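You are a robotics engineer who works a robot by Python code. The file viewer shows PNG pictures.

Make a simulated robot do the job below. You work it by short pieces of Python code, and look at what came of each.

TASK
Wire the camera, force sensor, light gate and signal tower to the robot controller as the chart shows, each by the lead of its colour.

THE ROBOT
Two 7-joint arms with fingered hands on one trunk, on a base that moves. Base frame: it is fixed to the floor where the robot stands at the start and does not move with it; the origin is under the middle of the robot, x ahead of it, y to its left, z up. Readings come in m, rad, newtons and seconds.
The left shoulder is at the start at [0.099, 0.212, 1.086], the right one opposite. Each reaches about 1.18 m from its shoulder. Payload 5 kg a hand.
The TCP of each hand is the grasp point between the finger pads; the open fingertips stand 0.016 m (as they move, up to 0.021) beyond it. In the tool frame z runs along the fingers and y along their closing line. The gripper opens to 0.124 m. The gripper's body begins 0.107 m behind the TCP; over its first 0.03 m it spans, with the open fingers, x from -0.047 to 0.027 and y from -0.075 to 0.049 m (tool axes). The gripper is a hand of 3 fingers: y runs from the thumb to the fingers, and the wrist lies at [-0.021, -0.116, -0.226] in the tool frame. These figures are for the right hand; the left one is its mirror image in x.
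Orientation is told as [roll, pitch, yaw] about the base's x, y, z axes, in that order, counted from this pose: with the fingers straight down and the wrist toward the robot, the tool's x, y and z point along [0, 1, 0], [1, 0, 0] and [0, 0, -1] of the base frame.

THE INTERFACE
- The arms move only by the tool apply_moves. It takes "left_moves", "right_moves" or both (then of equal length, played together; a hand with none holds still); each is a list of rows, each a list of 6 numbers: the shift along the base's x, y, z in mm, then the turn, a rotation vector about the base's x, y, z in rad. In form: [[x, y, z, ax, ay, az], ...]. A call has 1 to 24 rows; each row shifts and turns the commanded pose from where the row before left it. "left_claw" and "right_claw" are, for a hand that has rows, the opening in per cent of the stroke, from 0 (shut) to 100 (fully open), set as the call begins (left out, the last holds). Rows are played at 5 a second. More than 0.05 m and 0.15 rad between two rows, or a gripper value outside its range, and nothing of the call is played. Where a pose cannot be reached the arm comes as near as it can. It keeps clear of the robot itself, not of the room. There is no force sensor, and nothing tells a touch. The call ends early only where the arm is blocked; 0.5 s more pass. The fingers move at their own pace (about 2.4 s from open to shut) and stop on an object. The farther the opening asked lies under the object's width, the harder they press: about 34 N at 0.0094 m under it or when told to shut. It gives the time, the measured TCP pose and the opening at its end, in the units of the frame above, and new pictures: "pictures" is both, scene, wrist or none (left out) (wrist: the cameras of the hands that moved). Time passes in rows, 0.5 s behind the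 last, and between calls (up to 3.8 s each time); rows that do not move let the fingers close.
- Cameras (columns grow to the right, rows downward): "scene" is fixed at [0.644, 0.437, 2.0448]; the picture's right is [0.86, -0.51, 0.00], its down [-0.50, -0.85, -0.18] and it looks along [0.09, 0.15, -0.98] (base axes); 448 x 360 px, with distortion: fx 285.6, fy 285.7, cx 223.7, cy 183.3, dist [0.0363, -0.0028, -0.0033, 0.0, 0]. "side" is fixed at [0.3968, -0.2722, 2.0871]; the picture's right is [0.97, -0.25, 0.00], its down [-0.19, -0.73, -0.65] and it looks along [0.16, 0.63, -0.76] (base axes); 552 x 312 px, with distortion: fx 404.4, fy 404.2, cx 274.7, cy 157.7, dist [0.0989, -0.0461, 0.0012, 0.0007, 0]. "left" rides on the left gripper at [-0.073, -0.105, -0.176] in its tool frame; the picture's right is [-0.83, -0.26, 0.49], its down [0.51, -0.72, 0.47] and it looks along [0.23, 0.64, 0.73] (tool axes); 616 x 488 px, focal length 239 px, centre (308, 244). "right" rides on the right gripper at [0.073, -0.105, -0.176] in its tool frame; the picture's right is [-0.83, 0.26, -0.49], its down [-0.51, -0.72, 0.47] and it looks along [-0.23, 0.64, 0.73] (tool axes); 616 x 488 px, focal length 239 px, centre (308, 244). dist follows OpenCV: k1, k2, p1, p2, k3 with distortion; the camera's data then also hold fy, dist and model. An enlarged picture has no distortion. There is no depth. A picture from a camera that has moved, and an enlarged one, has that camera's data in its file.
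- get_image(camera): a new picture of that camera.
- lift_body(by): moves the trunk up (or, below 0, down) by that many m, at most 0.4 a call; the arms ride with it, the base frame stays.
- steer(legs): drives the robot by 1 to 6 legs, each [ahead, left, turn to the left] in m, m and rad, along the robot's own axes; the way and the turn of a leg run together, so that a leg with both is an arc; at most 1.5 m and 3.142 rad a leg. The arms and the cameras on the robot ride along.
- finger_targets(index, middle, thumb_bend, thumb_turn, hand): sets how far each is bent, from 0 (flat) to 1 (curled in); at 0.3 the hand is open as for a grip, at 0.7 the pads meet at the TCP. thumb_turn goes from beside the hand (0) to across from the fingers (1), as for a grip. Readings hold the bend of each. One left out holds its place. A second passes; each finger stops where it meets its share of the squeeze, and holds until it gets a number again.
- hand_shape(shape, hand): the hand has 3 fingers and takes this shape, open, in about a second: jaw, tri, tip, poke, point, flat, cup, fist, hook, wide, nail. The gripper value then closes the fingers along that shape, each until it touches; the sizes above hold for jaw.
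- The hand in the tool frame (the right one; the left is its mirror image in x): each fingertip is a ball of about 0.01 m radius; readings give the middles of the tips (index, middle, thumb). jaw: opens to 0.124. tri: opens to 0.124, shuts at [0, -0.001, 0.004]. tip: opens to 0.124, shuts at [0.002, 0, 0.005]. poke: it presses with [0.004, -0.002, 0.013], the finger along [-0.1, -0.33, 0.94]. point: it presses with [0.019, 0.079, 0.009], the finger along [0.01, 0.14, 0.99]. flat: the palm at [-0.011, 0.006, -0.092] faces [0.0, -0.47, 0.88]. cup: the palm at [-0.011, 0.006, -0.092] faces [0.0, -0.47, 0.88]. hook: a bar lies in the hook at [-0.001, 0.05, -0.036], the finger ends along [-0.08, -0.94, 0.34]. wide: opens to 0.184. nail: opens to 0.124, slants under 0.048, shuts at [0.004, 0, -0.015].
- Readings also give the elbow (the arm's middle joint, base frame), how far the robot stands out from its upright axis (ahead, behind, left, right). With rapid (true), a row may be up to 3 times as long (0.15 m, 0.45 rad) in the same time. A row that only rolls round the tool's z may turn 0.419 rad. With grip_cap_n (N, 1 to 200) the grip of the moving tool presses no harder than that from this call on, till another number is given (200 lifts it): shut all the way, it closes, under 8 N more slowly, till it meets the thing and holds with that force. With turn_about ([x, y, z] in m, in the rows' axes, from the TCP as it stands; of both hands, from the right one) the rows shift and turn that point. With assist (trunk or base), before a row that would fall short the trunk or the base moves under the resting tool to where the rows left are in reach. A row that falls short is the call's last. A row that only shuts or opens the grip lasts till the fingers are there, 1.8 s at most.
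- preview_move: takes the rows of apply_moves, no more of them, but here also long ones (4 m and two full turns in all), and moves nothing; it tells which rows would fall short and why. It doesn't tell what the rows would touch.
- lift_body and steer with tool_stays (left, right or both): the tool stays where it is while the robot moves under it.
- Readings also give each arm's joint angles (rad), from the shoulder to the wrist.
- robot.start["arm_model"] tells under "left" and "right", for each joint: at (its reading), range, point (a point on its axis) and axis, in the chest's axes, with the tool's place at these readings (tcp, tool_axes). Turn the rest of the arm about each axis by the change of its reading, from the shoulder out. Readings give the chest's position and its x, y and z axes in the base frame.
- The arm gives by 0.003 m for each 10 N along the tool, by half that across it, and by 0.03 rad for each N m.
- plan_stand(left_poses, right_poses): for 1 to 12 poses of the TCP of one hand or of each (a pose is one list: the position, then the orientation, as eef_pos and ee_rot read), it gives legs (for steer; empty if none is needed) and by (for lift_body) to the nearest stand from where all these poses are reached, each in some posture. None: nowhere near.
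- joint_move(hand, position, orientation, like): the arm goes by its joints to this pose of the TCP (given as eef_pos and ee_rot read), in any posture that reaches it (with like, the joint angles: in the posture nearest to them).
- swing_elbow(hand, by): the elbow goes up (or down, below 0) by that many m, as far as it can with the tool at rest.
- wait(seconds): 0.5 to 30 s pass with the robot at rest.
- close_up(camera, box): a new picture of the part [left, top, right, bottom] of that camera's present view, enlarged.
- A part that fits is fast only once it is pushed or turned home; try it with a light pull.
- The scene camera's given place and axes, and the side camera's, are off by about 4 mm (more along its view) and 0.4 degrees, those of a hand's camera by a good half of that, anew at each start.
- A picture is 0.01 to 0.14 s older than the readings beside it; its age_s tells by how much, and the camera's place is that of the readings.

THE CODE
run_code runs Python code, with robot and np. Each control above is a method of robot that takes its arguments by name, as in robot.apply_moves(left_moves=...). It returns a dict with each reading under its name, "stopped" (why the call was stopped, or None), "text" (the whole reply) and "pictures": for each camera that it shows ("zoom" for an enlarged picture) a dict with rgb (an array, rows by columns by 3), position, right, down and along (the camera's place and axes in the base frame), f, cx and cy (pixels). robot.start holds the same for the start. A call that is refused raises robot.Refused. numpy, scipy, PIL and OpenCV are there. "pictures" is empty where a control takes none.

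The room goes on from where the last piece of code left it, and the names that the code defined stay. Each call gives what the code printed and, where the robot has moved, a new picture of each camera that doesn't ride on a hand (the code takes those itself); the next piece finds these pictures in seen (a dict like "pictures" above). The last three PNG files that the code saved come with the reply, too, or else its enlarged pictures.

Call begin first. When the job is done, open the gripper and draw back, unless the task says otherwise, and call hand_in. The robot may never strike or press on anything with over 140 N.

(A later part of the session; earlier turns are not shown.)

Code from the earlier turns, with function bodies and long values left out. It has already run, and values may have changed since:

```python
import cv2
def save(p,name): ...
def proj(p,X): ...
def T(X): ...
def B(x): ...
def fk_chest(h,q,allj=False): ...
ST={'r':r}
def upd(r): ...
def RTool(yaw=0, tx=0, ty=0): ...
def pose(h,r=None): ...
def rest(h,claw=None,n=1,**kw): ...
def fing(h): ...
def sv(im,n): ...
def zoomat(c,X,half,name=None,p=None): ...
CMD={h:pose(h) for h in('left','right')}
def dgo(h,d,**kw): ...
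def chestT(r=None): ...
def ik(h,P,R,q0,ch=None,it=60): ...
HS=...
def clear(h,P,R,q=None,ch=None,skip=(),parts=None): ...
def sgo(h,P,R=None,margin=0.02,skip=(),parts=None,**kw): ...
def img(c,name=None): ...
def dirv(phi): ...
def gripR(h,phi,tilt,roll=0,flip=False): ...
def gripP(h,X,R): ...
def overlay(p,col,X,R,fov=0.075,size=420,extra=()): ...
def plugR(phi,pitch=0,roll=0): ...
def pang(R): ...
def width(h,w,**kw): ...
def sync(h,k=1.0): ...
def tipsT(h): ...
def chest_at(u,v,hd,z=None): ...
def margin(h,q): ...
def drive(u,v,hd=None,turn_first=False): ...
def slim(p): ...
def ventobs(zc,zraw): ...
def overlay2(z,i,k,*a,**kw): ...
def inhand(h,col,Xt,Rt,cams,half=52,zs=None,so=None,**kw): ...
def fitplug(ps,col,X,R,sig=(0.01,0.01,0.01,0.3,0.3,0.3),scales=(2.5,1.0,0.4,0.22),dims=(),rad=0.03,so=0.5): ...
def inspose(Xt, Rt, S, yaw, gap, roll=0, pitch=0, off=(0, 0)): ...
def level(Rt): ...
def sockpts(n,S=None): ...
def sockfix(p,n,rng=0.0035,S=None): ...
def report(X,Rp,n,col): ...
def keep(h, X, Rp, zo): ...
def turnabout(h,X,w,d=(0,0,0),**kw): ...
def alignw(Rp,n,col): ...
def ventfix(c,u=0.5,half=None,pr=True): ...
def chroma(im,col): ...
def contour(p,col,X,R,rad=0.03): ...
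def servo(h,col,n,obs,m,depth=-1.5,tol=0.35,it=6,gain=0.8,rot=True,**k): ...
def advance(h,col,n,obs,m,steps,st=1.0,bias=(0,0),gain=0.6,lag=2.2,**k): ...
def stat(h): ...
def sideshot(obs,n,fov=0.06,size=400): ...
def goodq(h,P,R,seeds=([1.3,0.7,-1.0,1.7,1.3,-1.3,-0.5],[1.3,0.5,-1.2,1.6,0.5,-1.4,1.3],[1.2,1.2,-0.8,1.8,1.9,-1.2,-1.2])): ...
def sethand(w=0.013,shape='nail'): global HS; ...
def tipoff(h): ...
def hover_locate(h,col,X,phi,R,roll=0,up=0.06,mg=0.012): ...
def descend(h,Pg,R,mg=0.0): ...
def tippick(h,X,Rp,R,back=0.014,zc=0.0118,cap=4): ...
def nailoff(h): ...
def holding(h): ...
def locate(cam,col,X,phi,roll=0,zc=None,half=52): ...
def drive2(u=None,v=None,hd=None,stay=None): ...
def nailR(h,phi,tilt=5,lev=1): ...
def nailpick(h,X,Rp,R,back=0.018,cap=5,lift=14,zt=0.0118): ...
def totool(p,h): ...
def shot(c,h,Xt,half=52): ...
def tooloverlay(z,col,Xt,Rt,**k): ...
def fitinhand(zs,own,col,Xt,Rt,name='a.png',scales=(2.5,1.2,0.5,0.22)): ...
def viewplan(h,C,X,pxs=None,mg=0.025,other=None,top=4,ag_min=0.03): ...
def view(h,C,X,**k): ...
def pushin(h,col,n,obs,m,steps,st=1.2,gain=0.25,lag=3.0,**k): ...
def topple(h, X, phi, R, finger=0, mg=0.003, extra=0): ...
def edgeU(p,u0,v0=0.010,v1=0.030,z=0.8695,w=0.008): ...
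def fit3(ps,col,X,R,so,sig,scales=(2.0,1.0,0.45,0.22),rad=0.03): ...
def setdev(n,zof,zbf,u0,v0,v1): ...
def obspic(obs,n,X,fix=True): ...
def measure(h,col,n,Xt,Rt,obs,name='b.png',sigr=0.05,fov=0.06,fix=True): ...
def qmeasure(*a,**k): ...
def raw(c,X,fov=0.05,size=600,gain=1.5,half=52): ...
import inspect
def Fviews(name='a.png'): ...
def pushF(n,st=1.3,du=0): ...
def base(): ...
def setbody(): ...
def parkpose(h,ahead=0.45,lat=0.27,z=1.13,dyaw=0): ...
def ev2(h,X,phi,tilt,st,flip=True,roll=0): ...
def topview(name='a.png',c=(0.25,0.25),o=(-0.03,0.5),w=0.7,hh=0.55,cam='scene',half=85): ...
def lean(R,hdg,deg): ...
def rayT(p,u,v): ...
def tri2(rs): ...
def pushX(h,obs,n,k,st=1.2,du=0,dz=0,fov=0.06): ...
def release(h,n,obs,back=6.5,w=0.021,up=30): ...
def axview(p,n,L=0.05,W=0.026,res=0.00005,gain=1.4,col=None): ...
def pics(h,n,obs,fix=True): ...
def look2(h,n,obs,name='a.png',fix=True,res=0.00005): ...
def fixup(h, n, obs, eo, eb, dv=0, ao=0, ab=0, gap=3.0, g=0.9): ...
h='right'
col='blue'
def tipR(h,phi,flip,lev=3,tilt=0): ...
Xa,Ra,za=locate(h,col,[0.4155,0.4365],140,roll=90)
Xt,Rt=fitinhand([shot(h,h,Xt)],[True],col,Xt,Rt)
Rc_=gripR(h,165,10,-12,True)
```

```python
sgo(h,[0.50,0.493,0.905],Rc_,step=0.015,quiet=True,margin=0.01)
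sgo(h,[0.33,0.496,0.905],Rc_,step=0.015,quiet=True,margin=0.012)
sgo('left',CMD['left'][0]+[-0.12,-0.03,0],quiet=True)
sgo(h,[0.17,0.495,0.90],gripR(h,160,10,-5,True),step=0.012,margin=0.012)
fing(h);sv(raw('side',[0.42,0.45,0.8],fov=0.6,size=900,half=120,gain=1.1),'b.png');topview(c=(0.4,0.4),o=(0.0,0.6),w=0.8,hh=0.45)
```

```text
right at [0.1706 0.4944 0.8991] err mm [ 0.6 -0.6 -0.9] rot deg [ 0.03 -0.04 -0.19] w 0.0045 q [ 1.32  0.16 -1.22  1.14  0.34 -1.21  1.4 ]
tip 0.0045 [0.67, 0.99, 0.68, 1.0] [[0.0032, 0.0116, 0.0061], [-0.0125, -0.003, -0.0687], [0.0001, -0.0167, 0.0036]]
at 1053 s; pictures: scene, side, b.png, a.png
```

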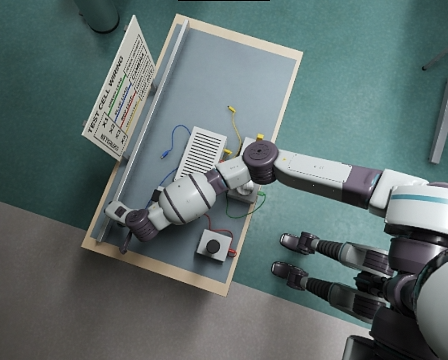

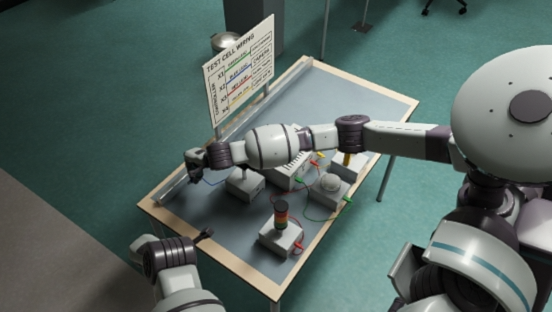

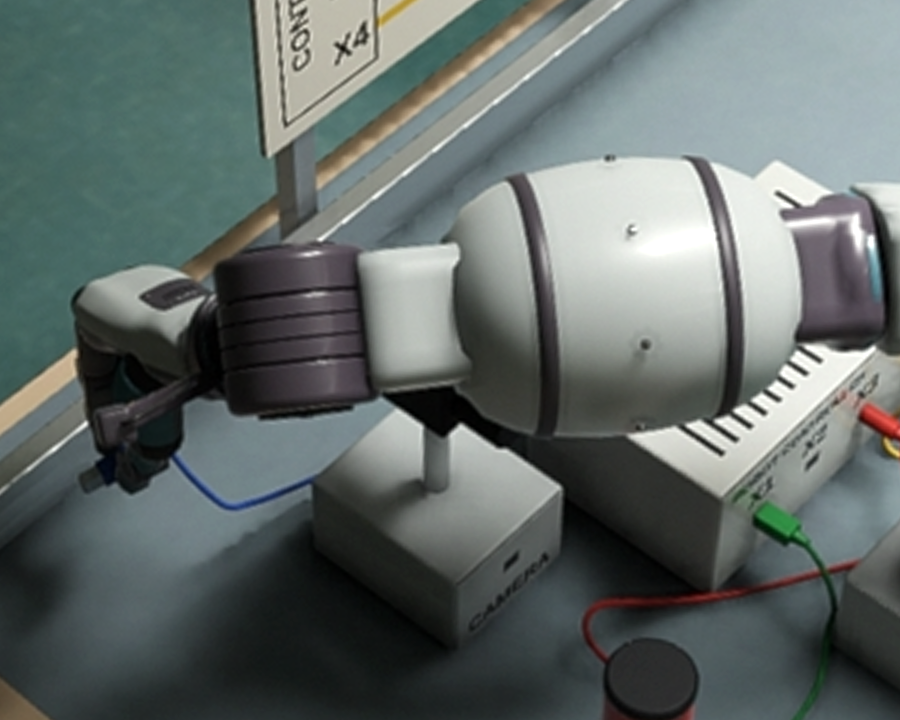

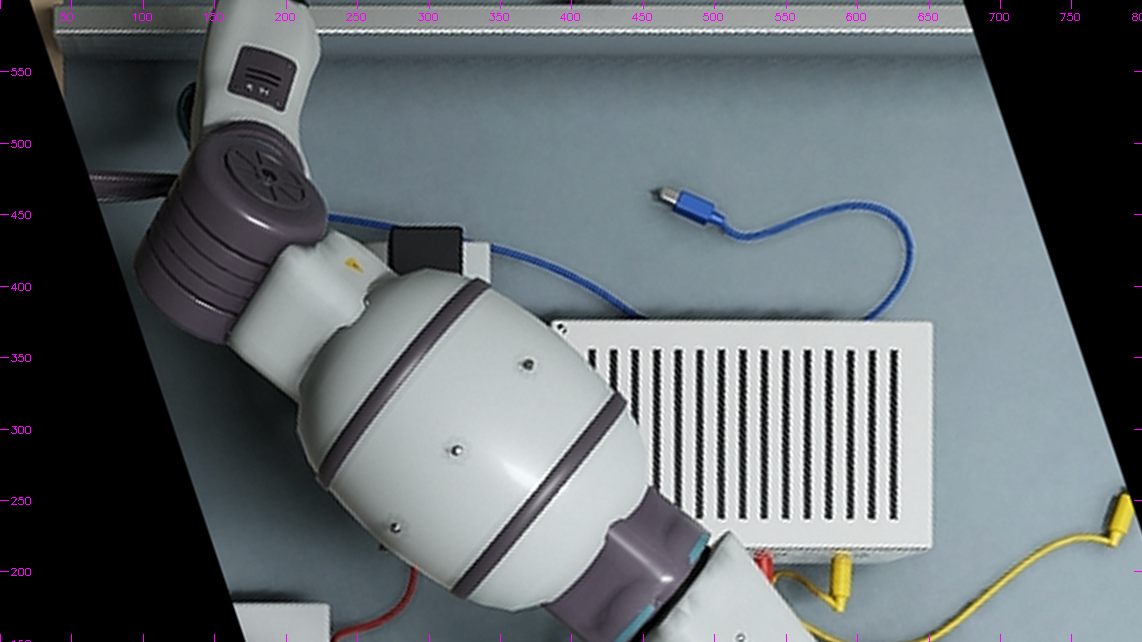

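```python
def laydown(h,col,Xt,Rt,XY,phi,roll,zc,tilt_ok=True,mg=0.008,wopen=0.024):
    Rp=plugR(phi,0,roll);R=Rp@Rt.T;P=np.array([XY[0],XY[1],zc])-R@Xt
    sgo(h,P+[0,0,0.05],R,step=0.012,margin=mg,quiet=True)
    sgo(h,P+[0,0,0.012],R,step=0.008,margin=mg,skip=('table',),settle=1,quiet=True);sync(h)
    sgo(h,P,R,step=0.003,margin=mg,skip=('table',),settle=1);print(tipsT(h)[:,2])
    width(h,wopen);dgo(h,[0,0,25],step=0.005,quiet=True);return R
Xt,Rt=fitinhand([shot(h,h,Xt)],[True],col,Xt,Rt,name='b.png')
R=laydown(h,col,Xt,Rt,[0.10,0.335],140,90,0.8072)
dgo(h,np.r_[-dirv(140)[:2]*22,25],step=0.008,quiet=True,settle=2)
Xa,Ra,za=locate(h,col,[0.10,0.335],140,roll=90)
sv(overlay(za,col,Xa,Ra,fov=0.1,size=700),'a.png')
```

```text
[14.4768 -5.9353 12.8358] (104, 0.62, array([0., 0.]))
[[ 0.946   0.3161  0.0718]
 [-0.0515 -0.0722  0.9961]
 [ 0.32   -0.946  -0.052 ]]
Traceback (most recent call last):
  File "code194", line 8, in <module>
    R=laydown(h,col,Xt,Rt,[0.10,0.335],140,90,0.8072)
  File "code194", line 3, in laydown
    sgo(h,P+[0,0,0.05],R,step=0.012,margin=mg,quiet=True)
    ~~~^^^^^^^^^^^^^^^^^^^^^^^^^^^^^^^^^^^^^^^^^^^^^^^^^^
  File "code22", line 17, in sgo
    if b[0]<margin or ag[0]<0.01: raise RuntimeError('clearance %s %s'%(b,ag))
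                                  ^^^^^^^^^^^^^^^^^^^^^^^^^^^^^^^^^^^^^^^^^^^^
RuntimeError: clearance (-0.0181, 'col', 'fore') (0.238, 'cam', 'idx1')
at 1053 s; pictures: b.png
```

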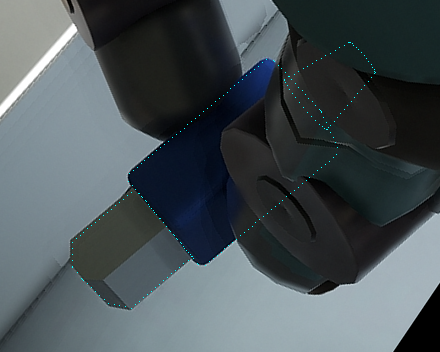

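```python
print(ST['r']['right_elbow'],T(ST['r']['right_elbow']))
r=upd(robot.swing_elbow(hand='right',by=0.10));print(r['stopped'],T(r['right_elbow']),np.round(r['right_joint angles'],2))
q0=ST['r']['right_joint angles']
for XY in ([0.10,0.335],[0.06,0.33],[0.15,0.36],[0.10,0.39],[0.10,0.45],[0.16,0.46]):
    row=[]
    for phi in (120,140,160):
        R=plugR(phi,0,90)@Rt.T;P=np.array([*XY,0.8072])-R@Xt;q,e=ik(h,P,R,q0,it=100);c=clear(h,P,R,q,skip=('table',));row.append('%d: %.0f %s/%s e%.0f'%(phi,c[0]*1000,c[1],c[2],e*1000))
    print(XY,row)
sv(np.zeros((8,8,3),np.uint8),'a.png')
```

```text
[0.882, 0.5739, 1.1245] [0.4993 0.0388 1.1245]
None [0.5096 0.0788 1.2246] [ 1.6   0.19 -1.72  1.14  0.66 -1.07  1.68]
[0.1, 0.335] ['120: -30 col/fore e0', '140: -30 col/fore e0', '160: -7 col/fore e0']
[0.06, 0.33] ['120: -32 col/fore e0', '140: -24 col/fore e0', '160: -22 col/fore e0']
[0.15, 0.36] ['120: -12 col/fore e0', '140: -0 col/fore e0', '160: 13 cam/mid e0']
[0.1, 0.39] ['120: -6 col/fore e0', '140: 12 col/fore e0', '160: 22 camhead/fore e0']
[0.1, 0.45] ['120: 23 col/fore e0', '140: 35 camhead/fore e0', '160: 4 camhead/fore e0']
[0.16, 0.46] ['120: 16 cam/mid e0', '140: -3 camhead/fore e0', '160: -14 camhead/fore e0']
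at 1054 s; pictures: scene, side, a.png
```

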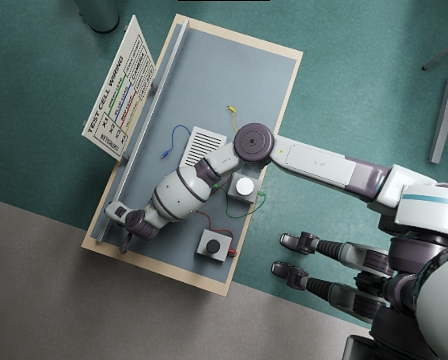

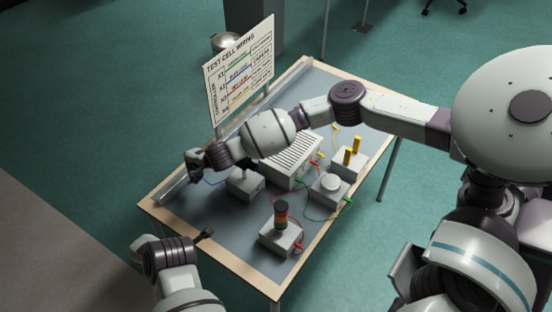

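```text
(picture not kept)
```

```python
R=laydown(h,col,Xt,Rt,[0.09,0.385],158,90,0.8072)
dgo(h,np.r_[-dirv(158)[:2]*15,30],step=0.008,quiet=True,settle=2)
Xa,Ra,za=locate(h,col,[0.09,0.385],158,roll=90)
sv(overlay(za,col,Xa,Ra,fov=0.1,size=700),'a.png')
```

```text
right at [0.1123 0.3826 0.8171] err mm [ 3.4 -0.8  2.8] rot deg [-0.11  0.27 -0.12] w 0.006 q [ 1.46  0.22 -1.7   1.33  0.59 -1.1   1.98]
[0.8125 0.815 ]
blue [0.0924 0.3824 0.8079] [173.9  -0.   90. ] (199, 0.77)
at 1066 s; pictures: scene, side, a.png
```

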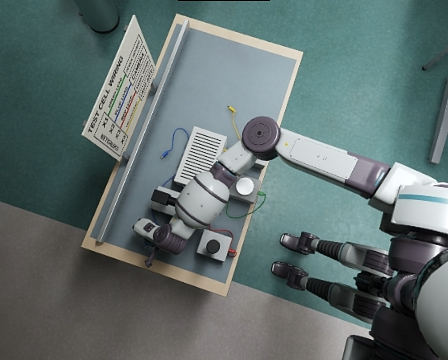

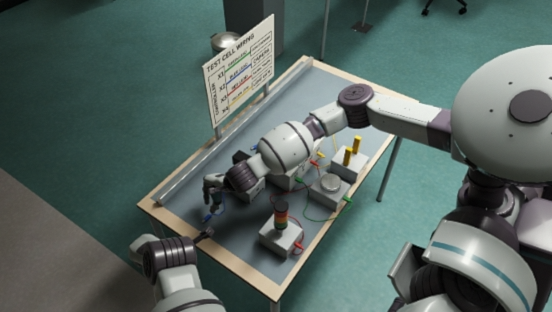

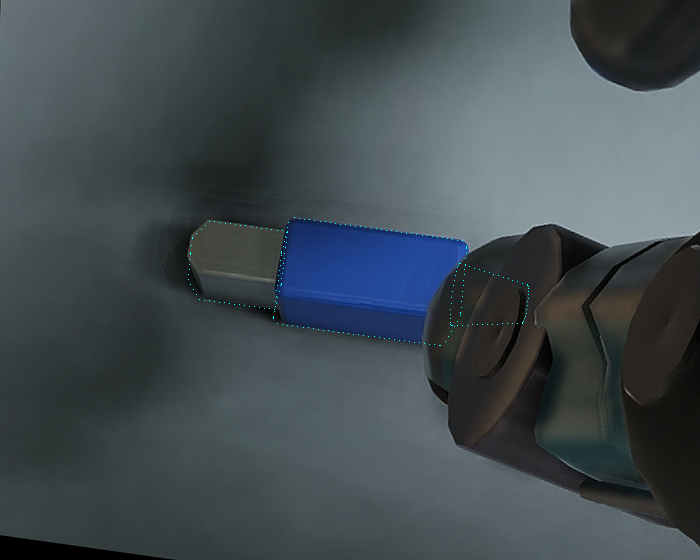

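```python
B1=Xa.copy();sethand(0.022,'tip');width(h,0.022)
sgo(h,CMD[h][0]+[0,0.02,0.12],quiet=True,margin=0.01)
R=tipR(h,160,True,tilt=6,lev=2)
sgo(h,[0.25,0.44,1.06],R,quiet=True,margin=0.01);sgo(h,[0.49,0.44,1.0],R,quiet=True)
Xb,Rb,zb=hover_locate(h,col,[0.478,0.456],160,R,roll=90,up=0.055)
sv(overlay(zb,col,Xb,Rb,fov=0.1,size=700),'a.png')
```

```text
right at [0.5097 0.4433 0.8528] err mm [-1.1 -0.9  0.1] rot deg [-0.43  0.3  -0.24] w 0.0221 q [ 1.55  0.73 -1.72  1.4   0.71 -0.88  1.45]
blue [0.4803 0.4543 0.8079] [154.8   0.   90. ] (201, 0.88)
at 1074 s; pictures: scene, side, a.png
```

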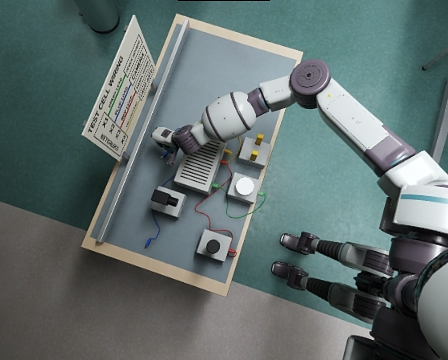

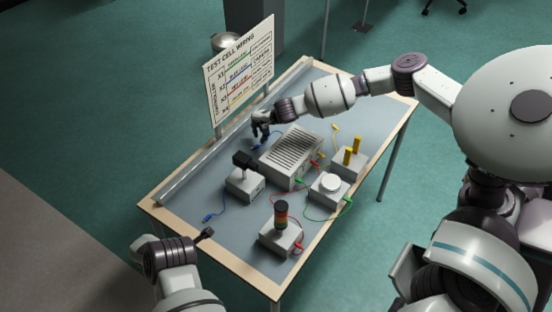

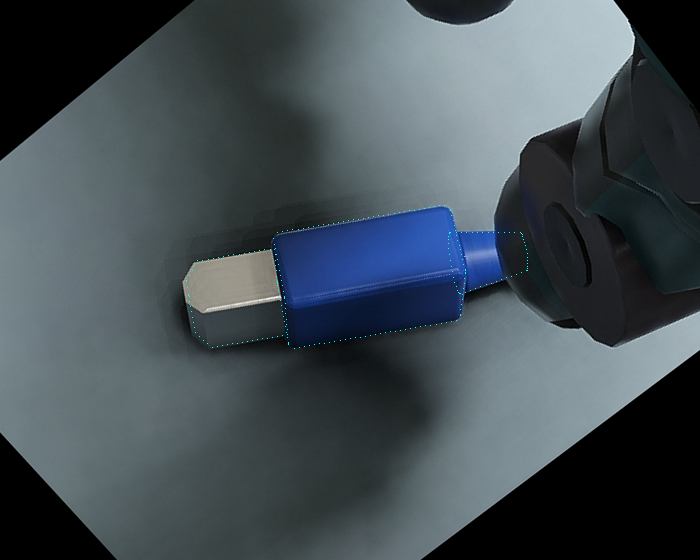

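```python
def tippick2(h,X,Rp,R,back=0.013,cap=6,z0=0.8115,nmax=5,lag=1.8,lift=20):
    phi=pang(Rp)[0];Xp=X-dirv(phi)*back;Xp[2]=z0;Pg=Xp-R@tipoff(h)
    descend(h,Pg,R,mg=0.003);e0=(pose(h)[0]-CMD[h][0])[2]*1000;print(tipsT(h)[:,2],e0)
    for k in range(nmax):
        dgo(h,[0,0,-1],step=0.002,quiet=True);e=(pose(h)[0]-CMD[h][0])[2]*1000;print(tipsT(h)[:,2],round(e,1))
        if e-min(e0,1)>lag: break
    rest(h,0,4,grip_cap_n=cap);fing(h);P,Rr=pose(h)
    dgo(h,[0,0,lift],step=0.004,settle=1,quiet=True);fing(h)
    return Rr.T@(X-P),Rr.T@Rp
R=tipR(h,155,True,tilt=2,lev=2)
Xt,Rt=tippick2(h,Xb,Rb,R)
rest(h,0,2,grip_cap_n=10)
Xt,Rt=fitinhand([shot(h,h,Xt)],[True],col,Xt,Rt)
```

```text
clear at grip (0.0437, 'ctl', 'palm')
check right (0.0409, 'ctl', 'thumb3') ikerr 0.0000 arms (0.531, 'upper', 'upper') q [ 1.51  0.63 -1.73  1.32  0.65 -0.98  1.54]
right at [0.4921 0.4494 0.8172] err mm [-1.4  0.9  1.7] rot deg [-0.04 -0.1   0.05] w 0.0221 q [ 1.52  0.63 -1.74  1.32  0.65 -0.99  1.54]
[0.8119 0.8127] 1.7292760353756487
[0.8118 0.8126] 2.6
[0.8119 0.8121] 3.8
tip 0.0044 [0.66, 1.0, 0.68, 1.0] [[0.0036, 0.0141, 0.0059], [-0.0118, -0.0035, -0.0685], [-0.0001, -0.0153, 0.0039]]
tip 0.0044 [0.66, 1.0, 0.68, 1.0] [[0.0036, 0.0141, 0.0059], [-0.0115, -0.0027, -0.0708], [-0.0007, -0.0149, 0.0043]]
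[11.4207 -0.9652 11.7024] (88, 0.38, array([ 0., -0.]))
[[ 0.9963  0.08    0.0322]
 [-0.0334  0.0138  0.9993]
 [ 0.0795 -0.9967  0.0164]]
at 1083 s; pictures: scene, side, a.png
```

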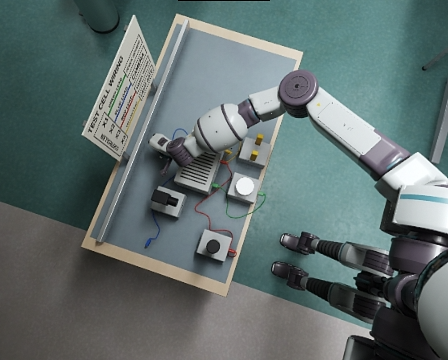

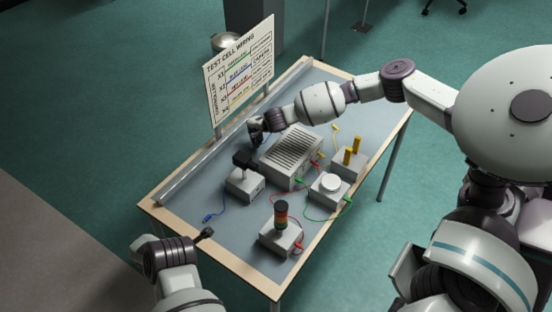

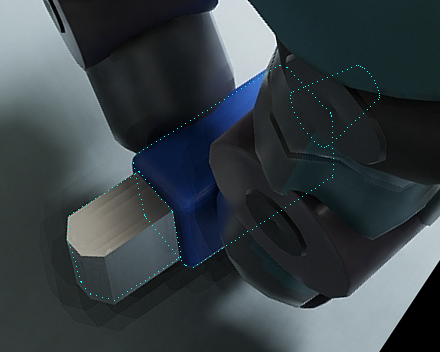

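```python
Rt=R.T@Rb;Xt=np.array([0.0125,-0.001,0.0085]);sethand(0.012,'tip')
sgo(h,CMD[h][0]+[-0.02,0.01,0.07],gripR(h,160,8,-8,True),margin=0.01,quiet=True,step=0.012)
sgo(h,[0.33,0.485,0.905],gripR(h,160,8,-8,True),step=0.015,quiet=True,margin=0.01)
sgo(h,[0.17,0.485,0.90],gripR(h,145,5,-3,True),step=0.012,margin=0.012)
q0=ST['r']['right_joint angles']
for XY in ([0.13,0.48],[0.10,0.485],[0.07,0.49]):
    row=[]
    for phi in (115,130,145):
        R=plugR(phi,0,90)@Rt.T;P=np.array([*XY,0.8072])-R@Xt;q,e=ik(h,P,R,q0,it=100);c=clear(h,P,R,q,skip=('table',));row.append('%d: %.0f %s/%s e%.0f'%(phi,c[0]*1000,c[1],c[2],e*1000))
    print(XY,row)
save(img(h),'a.png')
```

```text
right at [0.1688 0.4855 0.8985] err mm [-1.2  0.5 -1.5] rot deg [-0.1   0.19 -0.08] w 0.0038 q [ 1.57  0.08 -1.63  1.02  0.66 -1.34  1.75]
[0.13, 0.48] ['115: 43 col/fore e5', '130: 39 rail/idx2 e0', '145: 32 rail/idx2 e0']
[0.1, 0.485] ['115: 42 rail/idx2 e20', '130: 34 rail/idx2 e0', '145: 27 rail/idx2 e0']
[0.07, 0.49] ['115: 37 rail/idx2 e37', '130: 29 rail/idx2 e12', '145: 22 rail/idx2 e0']
at 1091 s; pictures: scene, side, a.png
```

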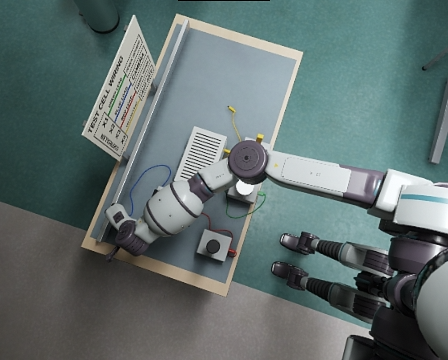

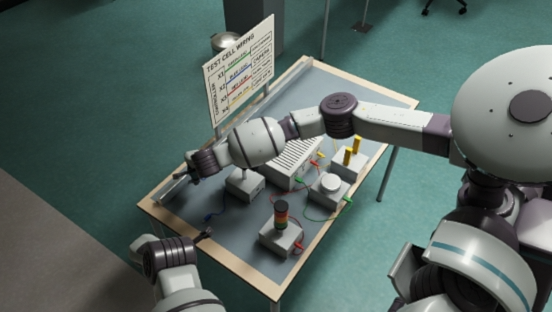

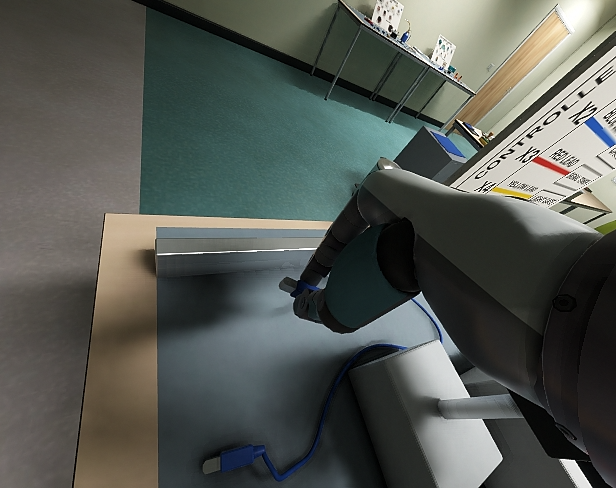

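```python
R=laydown(h,col,Xt,Rt,[0.125,0.478],137,90,0.8076)
dgo(h,np.r_[-dirv(137)[:2]*20,30],step=0.008,quiet=True,settle=2)
Xb,Rb,zb=locate(h,col,[0.125,0.478],137,roll=90)
sv(overlay(zb,col,Xb,Rb,fov=0.1,size=700),'a.png');save(img(h),'b.png')
```

```text
right at [0.1336 0.4691 0.8165] err mm [-1.3 -0.7  0.8] rot deg [ 0.13 -0.04 -0.13] w 0.0043 q [ 1.47 -0.12 -1.67  0.71  0.66 -1.33  1.82]
[0.8108 0.8126]
blue [0.1242 0.4765 0.8079] [146.7  -0.   90. ] (201, 0.77)
at 1100 s; pictures: scene, side, a.png, b.png
```

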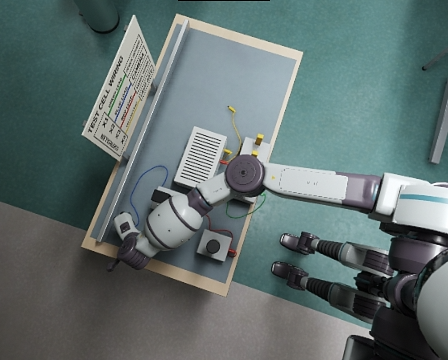

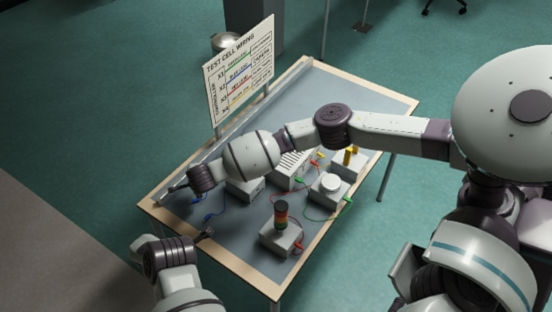

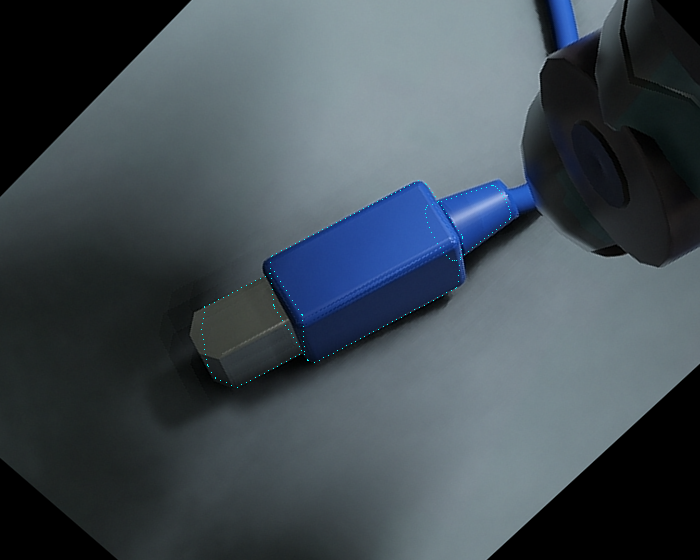

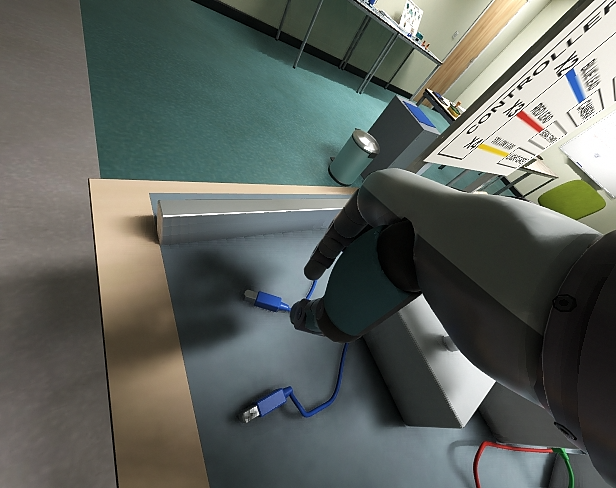

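```python
width(h,0.042);sethand(0.042,'tip')
R=tipR(h,146.7,True,tilt=2,lev=1)
Xn=topple(h,Xb,146.7,R,0)
dgo(h,np.r_[-dirv(146.7)[:2]*20,15],step=0.008,quiet=True,settle=2)
Xb2,Rb2,zb=locate(h,col,Xn,146.7,roll=0)
sv(overlay(zb,col,Xb2,Rb2,fov=0.1,size=700),'a.png');save(img(h),'b.png')
```

```text
clear at grip (0.038, 'rail', 'idx2')
check right (0.038, 'rail', 'idx2') ikerr 0.0000 arms (0.255, 'fore', 'idx1') q [ 1.48 -0.04 -1.68  0.86  0.67 -1.27  1.74]
right at [0.1287 0.4605 0.817 ] err mm [-1.6  1.4 -0.2] rot deg [-0.36  0.24  0.56] w 0.038 q [ 1.47 -0.03 -1.66  0.86  0.65 -1.27  1.72]
[0.8123 0.8123]
blue [0.12   0.4667 0.8059] [165.1  -0.   -0. ] (173, 0.21)
at 1114 s; pictures: scene, side, a.png, b.png
```

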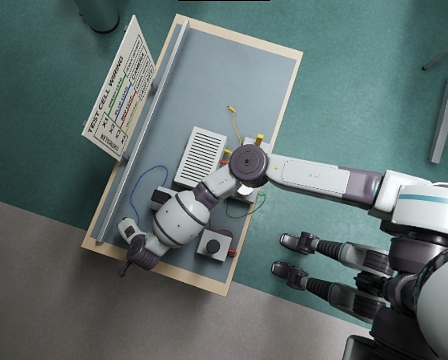

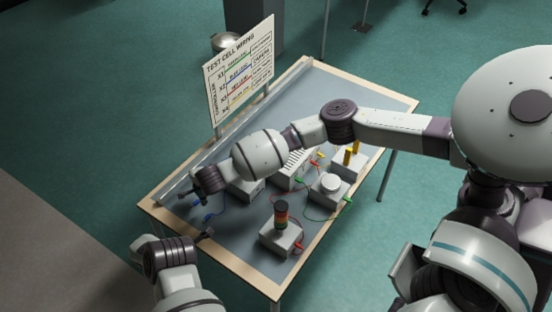

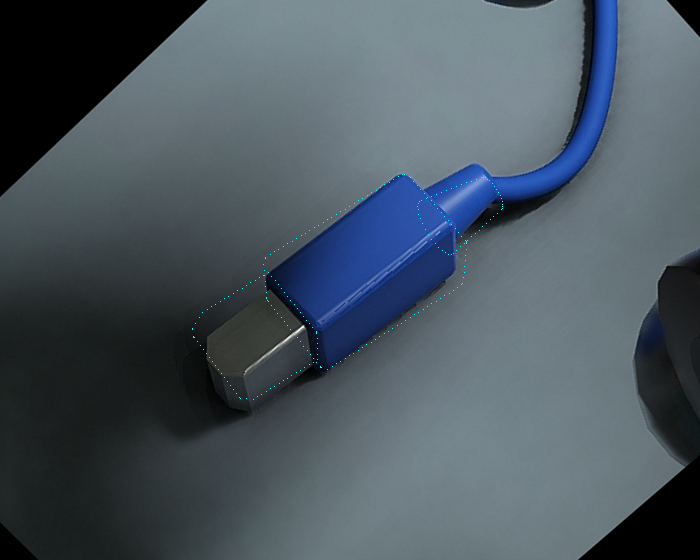

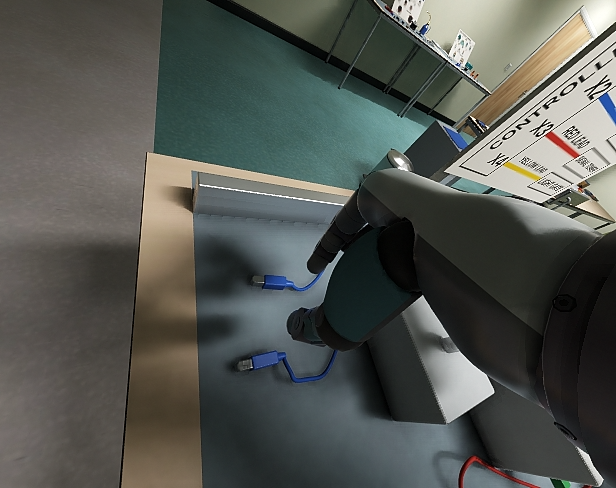

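```python
sgo(h,CMD[h][0]+[0,-0.02,0.16],quiet=True,margin=0.01)
sgo(h,[0.35,0.25,1.14],RTool(-15),quiet=True)
sethand(0.026,'nail')
tg={'B1':([0.11,0.37,0.81],174,6),'B2':([0.135,0.455,0.81],172,6),'C':([0.2921,0.272,0.845],90,9),'X2':([0.4747,0.18,0.86],90,12)}
for st in [(-0.33,-0.26,35),(-0.38,-0.15,28),(-0.42,-0.05,20),(-0.25,-0.35,42)]:
    print(st)
    for nn,(X,phi,tl) in tg.items(): print('   ',nn,ev2('right',X,phi,tl,st))
sv(np.zeros((8,8,3),np.uint8),'a.png')
```

```text
(-0.33, -0.26, 35)
    B1 [e0 m0.50 c-33 col/fore q7 0.4]
    B2 [e0 m0.27 c-7 col/fore q7 0.1]
    C [e0 m0.55 c-36 col/fore q7 1.8]
    X2 [e0 m0.79 c9 ctl/idx2 q7 1.6]
(-0.38, -0.15, 28)
    B1 [e0 m0.61 c-30 col/fore q7 0.3]
    B2 [e0 m0.41 c-7 col/fore q7 0.1]
    C [e0 m0.59 c-36 col/fore q7 1.7]
    X2 [e0 m0.84 c9 ctl/idx2 q7 1.5]
(-0.42, -0.05, 20)
    B1 [e0 m0.65 c-23 col/fore q7 0.2]
    B2 [e0 m0.47 c0 col/fore q7 0.1]
    C [e0 m0.67 c-34 col/fore q7 1.6]
    X2 [e0 m0.82 c9 ctl/idx2 q7 1.3]
(-0.25, -0.35, 42)
    B1 [e0 m0.41 c-35 col/fore q7 0.5]
    B2 [e0 m0.10 c-2 col/fore q7 0.1]
    C [e0 m0.48 c-35 col/fore q7 1.9]
    X2 [e0 m0.69 c9 ctl/idx2 q7 1.7]
at 1119 s; pictures: scene, side, a.png
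```

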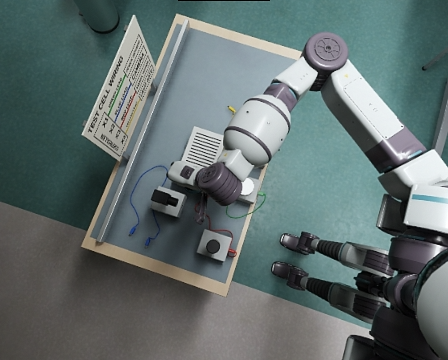

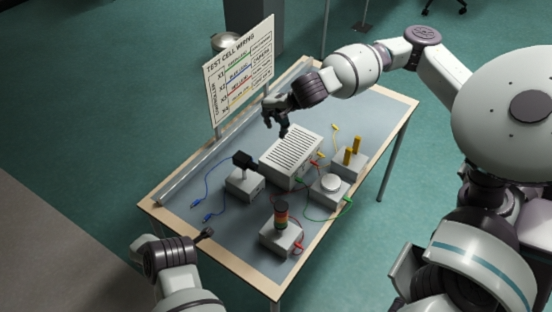

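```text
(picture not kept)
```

```python
def ev3(h,X,phi,tilt,st,flip=True,roll=0):
    R=gripR(h,phi,tilt,roll,flip);P=gripP(h,X,R);ch=chest_at(*st);out=[]
    for s in ([1.3,0.5,-1.1,1.6,0.4,-1.4,1.2],[1.6,0.5,-1.6,1.6,0.7,-1.3,1.2],[1.8,0.7,-2.0,1.6,0.9,-1.0,1.2]):
        q,e=ik(h,P,R,s,ch=ch,it=120);c=clear(h,P,R,q,ch=ch,skip=('table',),parts=[x for x in set(s_[2] for s_ in HS)])
        out.append('[e%.0f m%.2f c%.0f %s q1 %.1f q3 %.1f]'%(e*1000,margin(h,q),c[0]*1000,c[1],q[0],q[2]))
    return ' '.join(out)
for st in [(-0.38,-0.15,28),(-0.45,0.05,15),(-0.45,0.2,5),(-0.5,0.35,0)]:
    print(st)
    for nn,(X,phi,tl) in tg.items(): print('   ',nn,ev3('right',X,phi,tl,st))
sv(np.zeros((8,8,3),np.uint8),'a.png')
```

```text
(-0.38, -0.15, 28)
    B1 [e0 m0.61 c-46 col q1 1.3 q3 -1.5] [e0 m0.60 c-24 col q1 1.5 q3 -1.8] [e0 m0.45 c-3 col q1 1.7 q3 -2.1]
    B2 [e0 m0.41 c-24 col q1 1.3 q3 -1.4] [e0 m0.41 c-2 col q1 1.5 q3 -1.7] [e0 m0.36 c24 col q1 1.6 q3 -2.0]
    C [e0 m0.56 c-42 col q1 1.1 q3 -1.2] [e0 m0.65 c-28 col q1 1.4 q3 -1.5] [e0 m0.68 c-14 col q1 1.6 q3 -1.8]
    X2 [e0 m0.79 c64 col q1 1.2 q3 -1.1] [e0 m0.86 c76 col q1 1.4 q3 -1.5] [e0 m0.73 c82 col q1 1.6 q3 -1.8]
(-0.45, 0.05, 15)
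    B1 [e0 m0.76 c-24 col q1 1.3 q3 -1.5] [e0 m0.69 c-8 col q1 1.5 q3 -1.9] [e0 m0.29 c10 col q1 1.8 q3 -2.3]
    B2 [e0 m0.58 c-9 col q1 1.3 q3 -1.5] [e0 m0.56 c13 col q1 1.5 q3 -1.8] [e0 m0.46 c40 col q1 1.7 q3 -2.1]
    C [e0 m0.70 c-35 col q1 1.1 q3 -1.2] [e0 m0.81 c-24 col q1 1.4 q3 -1.6] [e0 m0.69 c-11 col q1 1.6 q3 -1.9]
    X2 [e0 m0.81 c41 col q1 1.2 q3 -1.1] [e0 m0.87 c56 col q1 1.4 q3 -1.5] [e0 m0.73 c64 col q1 1.6 q3 -1.8]
(-0.45, 0.2, 5)
    B1 [e0 m0.87 c-6 col q1 1.3 q3 -1.5] [e0 m0.63 c1 col q1 1.6 q3 -1.9] [e0 m0.27 c14 col q1 1.8 q3 -2.3]
    B2 [e0 m0.69 c6 col q1 1.3 q3 -1.5] [e0 m0.66 c27 col q1 1.5 q3 -1.9] [e0 m0.39 c47 camhead q1 1.7 q3 -2.2]
    C [e0 m0.79 c-28 col q1 1.1 q3 -1.2] [e0 m0.87 c-20 col q1 1.4 q3 -1.6] [e0 m0.67 c-8 col q1 1.6 q3 -1.9]
    X2 [e0 m0.83 c20 col q1 1.2 q3 -1.1] [e0 m0.88 c43 col q1 1.4 q3 -1.5] [e0 m0.72 c55 col q1 1.6 q3 -1.9]
(-0.5, 0.35, 0)
    B1 [e0 m0.94 c16 col q1 1.3 q3 -1.5] [e0 m0.73 c16 col q1 1.5 q3 -1.8] [e0 m0.54 c19 col q1 1.7 q3 -2.0]
    B2 [e0 m0.82 c47 col q1 1.3 q3 -1.5] [e0 m0.76 c47 camhead q1 1.5 q3 -1.8] [e0 m0.56 c47 camhead q1 1.6 q3 -2.0]
    C [e0 m0.97 c-10 col q1 1.1 q3 -1.1] [e0 m0.97 c-5 col q1 1.4 q3 -1.6] [e0 m0.67 c3 col q1 1.6 q3 -1.9]
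    X2 [e0 m0.79 c-1 col q1 1.3 q3 -1.1] [e0 m0.80 c18 col q1 1.5 q3 -1.5] [e0 m0.74 c32 col q1 1.6 q3 -1.8]
at 1119 s; pictures: a.png
```

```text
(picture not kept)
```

```python
_,_,pts,_=fk_chest('right',ST['r']['right_joint angles'],True);print(np.linalg.norm(pts[3]-pts[5]),np.linalg.norm(pts[1]-pts[3]))
def spheres(h,P,R,q=None,ch=None):
    s=np.array([1 if h=='right' else -1,1,1]);out=[(P+R@(np.array(c)*s),r,n) for c,r,n in HS]
    if q is not None:
        c,C=ch or chestT();_,_,pts,_=fk_chest(h,q,True);pts=pts@C.T+c;L=np.linalg.norm(pts[3]-pts[5]);d=(pts[3]-pts[5])/L
        for t,r in ((0,0.06),(0.05,0.056),(0.095,0.058),(0.135,0.069),(0.165,0.076),(0.195,0.078),(0.24,0.073),(0.3,0.06),(0.36,0.06),(L,0.065)): out.append((pts[5]+d*t,r,'fore'))
        for t in np.linspace(0.3,0.9,4): out.append((pts[1]*(1-t)+pts[3]*t,0.06,'upper'))
    return out
for st in [(-0.48,0.36,-5),(-0.45,0.45,-10),(-0.45,0.52,-18)]:
    print(st)
    for nn,(X,phi,tl) in tg.items(): print('   ',nn,ev3('right',X,phi,tl,st))
print(CMD['left'][0],CMD['right'][0])
# check the model against the scene picture
p=zoomat('scene',[0.45,0.1,1.35],110);im=np.ascontiguousarray(p['rgb']).copy()
for c,r,nm in spheres(h,*pose(h),ST['r']['right_joint angles']):
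    if nm in('fore','wrist'):
        u,v=proj(p,B(c));d=(B(c)-np.array(p['position']))@np.array(p['along']);cv2.circle(im,(int(u),int(v)),int(r*p['f']/d),(255,0,0),1)
sv(im,'a.png')
```

```text
0.4430697189075828 0.47976386076405103
(-0.48, 0.36, -5)
    B1 [e0 m0.93 c32 col q1 1.3 q3 -1.5] [e0 m0.72 c32 col q1 1.5 q3 -1.8] [e0 m0.53 c37 col q1 1.7 q3 -2.0]
    B2 [e0 m0.76 c45 col q1 1.3 q3 -1.5] [e0 m0.74 c47 camhead q1 1.5 q3 -1.8] [e0 m0.55 c47 camhead q1 1.6 q3 -2.0]
    C [e0 m0.92 c11 col q1 1.1 q3 -1.2] [e0 m0.96 c13 col q1 1.4 q3 -1.6] [e0 m0.67 c18 col q1 1.6 q3 -1.9]
    X2 [e0 m0.72 c-3 col q1 1.3 q3 -1.1] [e0 m0.76 c18 col q1 1.5 q3 -1.5] [e0 m0.74 c34 col q1 1.6 q3 -1.8]
(-0.45, 0.45, -10)
    B1 [e0 m0.87 c43 col q1 1.3 q3 -1.5] [e0 m0.71 c42 col q1 1.5 q3 -1.9] [e0 m0.53 c44 col q1 1.7 q3 -2.0]
    B2 [e0 m0.85 c47 camhead q1 1.3 q3 -1.5] [e0 m0.72 c47 camhead q1 1.5 q3 -1.8] [e0 m0.53 c47 camhead q1 1.7 q3 -2.0]
    C [e0 m0.91 c16 col q1 1.1 q3 -1.2] [e0 m0.92 c18 col q1 1.4 q3 -1.6] [e0 m0.65 c22 col q1 1.6 q3 -1.9]
    X2 [e0 m0.75 c-5 col q1 1.3 q3 -1.1] [e0 m0.79 c15 col q1 1.5 q3 -1.5] [e0 m0.74 c31 col q1 1.6 q3 -1.8]
(-0.45, 0.52, -18)
    B1 [e0 m0.94 c55 col q1 1.3 q3 -1.5] [e0 m0.78 c53 col q1 1.5 q3 -1.8] [e0 m0.62 c53 col q1 1.6 q3 -1.9]
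    B2 [e0 m0.80 c47 camhead q1 1.3 q3 -1.5] [e0 m0.76 c47 camhead q1 1.5 q3 -1.8] [e0 m0.61 c47 camhead q1 1.6 q3 -2.0]
    C [e0 m0.92 c23 col q1 1.2 q3 -1.2] [e0 m0.95 c24 col q1 1.4 q3 -1.6] [e0 m0.65 c26 col q1 1.6 q3 -1.9]
    X2 [e0 m0.48 c4 col q1 1.4 q3 -1.1] [e0 m0.48 c12 col q1 1.5 q3 -1.4] [e0 m0.48 c19 col q1 1.5 q3 -1.7]
[-0.2143  0.1988  1.1498] [0.35 0.25 1.14]
at 1119 s; pictures: a.png
```

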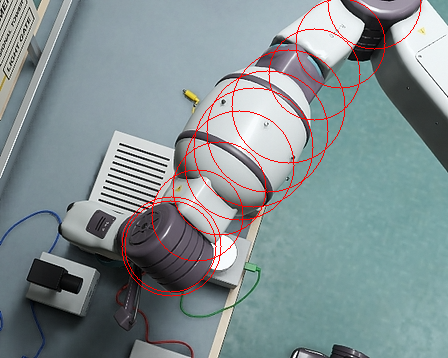

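```python
def spheres(h,P,R,q=None,ch=None):
    s=np.array([1 if h=='right' else -1,1,1]);out=[(P+R@(np.array(c)*s),r,n) for c,r,n in HS]
    if q is not None:
        c,C=ch or chestT();_,_,pts,ax=fk_chest(h,q,True);pts=pts@C.T+c;d=C@np.array(ax[4]);d=d*np.sign(d@(pts[3]-pts[5]))
        for t,r in ((0,0.06),(0.05,0.056),(0.095,0.058),(0.135,0.069),(0.165,0.076),(0.195,0.078),(0.24,0.07),(0.3,0.055)): out.append((pts[5]+d*t,r,'fore'))
        out+=[((pts[5]+d*0.3+pts[3])/2,0.06,'fore'),(pts[3],0.065,'fore')]
        for t in np.linspace(0.3,0.9,4): out.append((pts[1]*(1-t)+pts[3]*t,0.06,'upper'))
    return out
def armview(h,cam,X,half):
    p=zoomat(cam,X,half);im=np.ascontiguousarray(p['rgb']).copy();im=cv2.resize(im,None,fx=1.5,fy=1.5)
    for c,r,nm in spheres(h,*pose(h),ST['r'][h+'_joint angles']):
        if nm in('fore',):
            u,v=proj(p,B(c));d=(B(c)-np.array(p['position']))@np.array(p['along']);cv2.circle(im,(int(u*1.5),int(v*1.5)),int(1.5*r*p['f']/d),(255,0,0),1)
    return im
sv(armview(h,'scene',[0.45,0.1,1.35],110),'a.png');sv(armview(h,'side',[0.45,0.1,1.35],110),'b.png')
for st in [(-0.48,0.36,-5),(-0.45,0.48,-14)]:
    print(st)
    for nn,(X,phi,tl) in tg.items(): print('   ',nn,ev3('right',X,phi,tl,st))
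```

```text
(-0.48, 0.36, -5)
    B1 [e0 m0.93 c22 col q1 1.3 q3 -1.5] [e0 m0.72 c22 col q1 1.5 q3 -1.8] [e0 m0.53 c28 col q1 1.7 q3 -2.0]
    B2 [e0 m0.76 c29 col q1 1.3 q3 -1.5] [e0 m0.74 c35 col q1 1.5 q3 -1.8] [e0 m0.55 c47 camhead q1 1.6 q3 -2.0]
    C [e0 m0.92 c4 col q1 1.1 q3 -1.2] [e0 m0.96 c9 col q1 1.4 q3 -1.6] [e0 m0.67 c15 col q1 1.6 q3 -1.9]
    X2 [e0 m0.72 c-4 col q1 1.3 q3 -1.1] [e0 m0.76 c20 col q1 1.5 q3 -1.5] [e0 m0.74 c40 col q1 1.6 q3 -1.8]
(-0.45, 0.48, -14)
    B1 [e0 m0.91 c43 col q1 1.3 q3 -1.5] [e0 m0.74 c41 col q1 1.5 q3 -1.8] [e0 m0.57 c42 col q1 1.6 q3 -2.0]
    B2 [e0 m0.82 c47 camhead q1 1.3 q3 -1.5] [e0 m0.74 c47 camhead q1 1.5 q3 -1.8] [e0 m0.57 c47 camhead q1 1.6 q3 -2.0]
    C [e0 m0.95 c15 col q1 1.2 q3 -1.2] [e0 m0.97 c16 col q1 1.4 q3 -1.6] [e0 m0.65 c21 col q1 1.6 q3 -1.9]
    X2 [e0 m0.66 c-9 col q1 1.4 q3 -1.1] [e0 m0.69 c10 col q1 1.5 q3 -1.5] [e0 m0.69 c26 col q1 1.6 q3 -1.8]
at 1119 s; pictures: a.png, b.png
```

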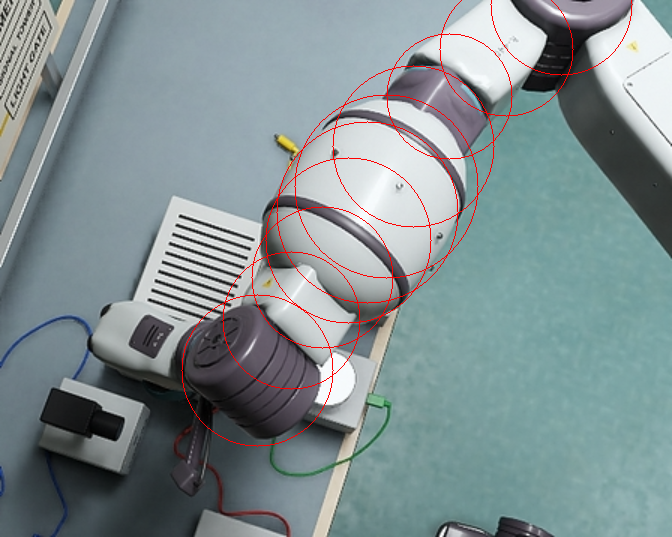

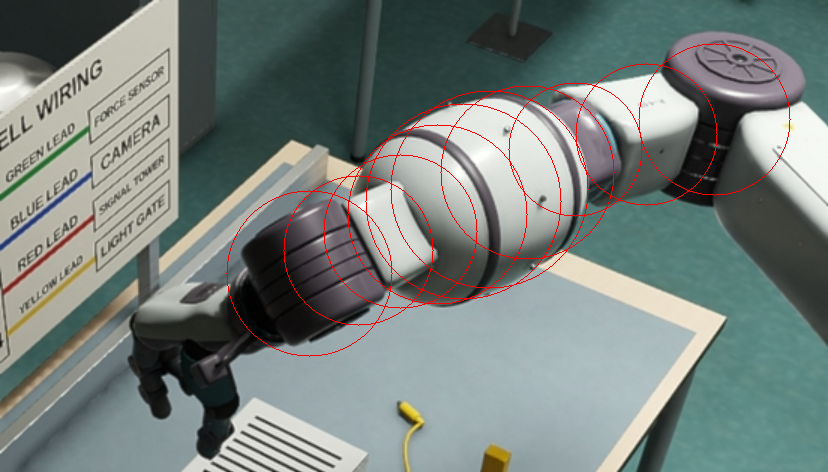

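```python
src=inspect.getsource(spheres).replace('(0.135,0.069)','(0.128,0.073)');exec(src)
sethand(0.042,'tip')
P,R=parkpose('left',0.57,0.36,1.15);sgo('left',P,R,quiet=True)
P,R=parkpose('right',0.62,0.2,1.15);sgo('right',P,R,quiet=True)
drive(0.2,-0.5);drive(-0.5,-0.48);drive(-0.55,0.1,30,turn_first=True);drive(-0.56,0.48,-14,turn_first=True);drive(-0.45,0.48)
print(pose('left')[0],pose('right')[0]);save(img('right'),'a.png')
```

```text
drive [ 0.2049 -0.4962  0.    ] 89.1759117244635
drive [-0.4956 -0.4893  0.    ] 90.14993997618589
drive [-0.5502  0.1039  0.    ] 29.874779928423298
drive [-0.5532  0.4826  0.    ] -13.956491399084683
drive [-0.45    0.4835  0.    ] -14.300266076163178
[0.1905 0.6892 1.1533] [0.1049 0.1319 1.1518]
at 1150 s; pictures: scene, side, a.png
```

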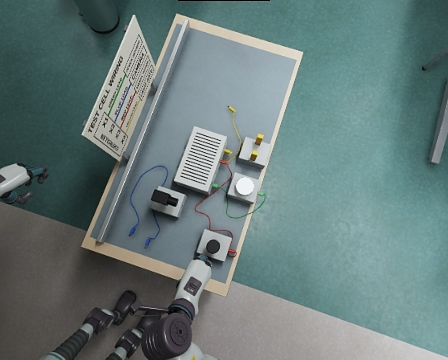

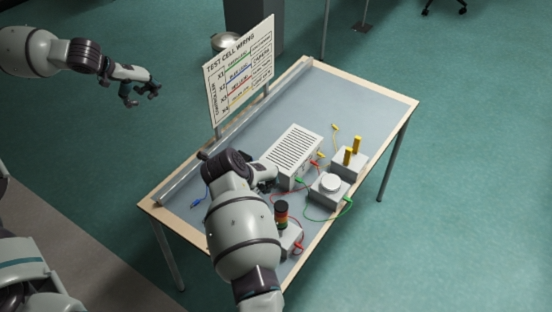

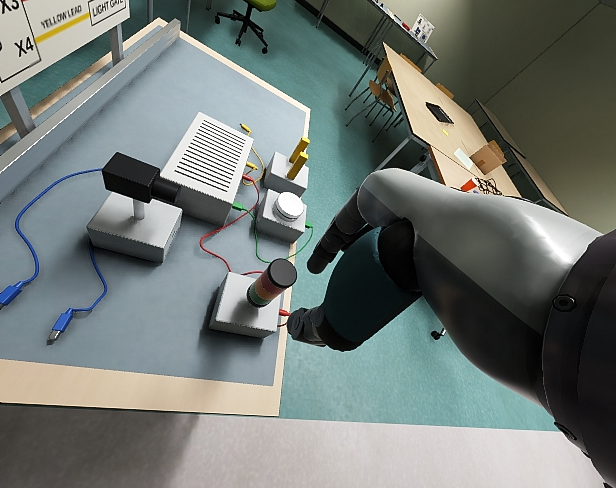

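```python
sgo('left',[0.08,0.82,1.15],quiet=True)
R=tipR(h,172,True,tilt=2,lev=1)
sgo(h,[0.11,0.33,1.08],R)
Xa,Ra,za=hover_locate(h,col,B1,174,R,roll=90,up=0.055)
sv(overlay(za,col,Xa,Ra,fov=0.12,size=700),'a.png')
```

```text
right at [0.1073 0.3317 1.0801] err mm [-2.7  1.7  0.1] rot deg [ 0.19 -0.08  0.01] w 0.0378 q [ 1.63  0.74 -1.39  1.91  1.83 -1.11 -0.61]
right at [0.1236 0.3772 0.8567] err mm [-3.5 -0.7  2.5] rot deg [ 0.15 -0.01  0.07] w 0.0378 q [ 1.39  0.6  -1.54  1.7   1.64 -0.88 -0.74]
blue [0.0934 0.3848 0.8079] [-179.5    0.    90. ] (191, 0.64)
at 1160 s; pictures: scene, side, a.png
```

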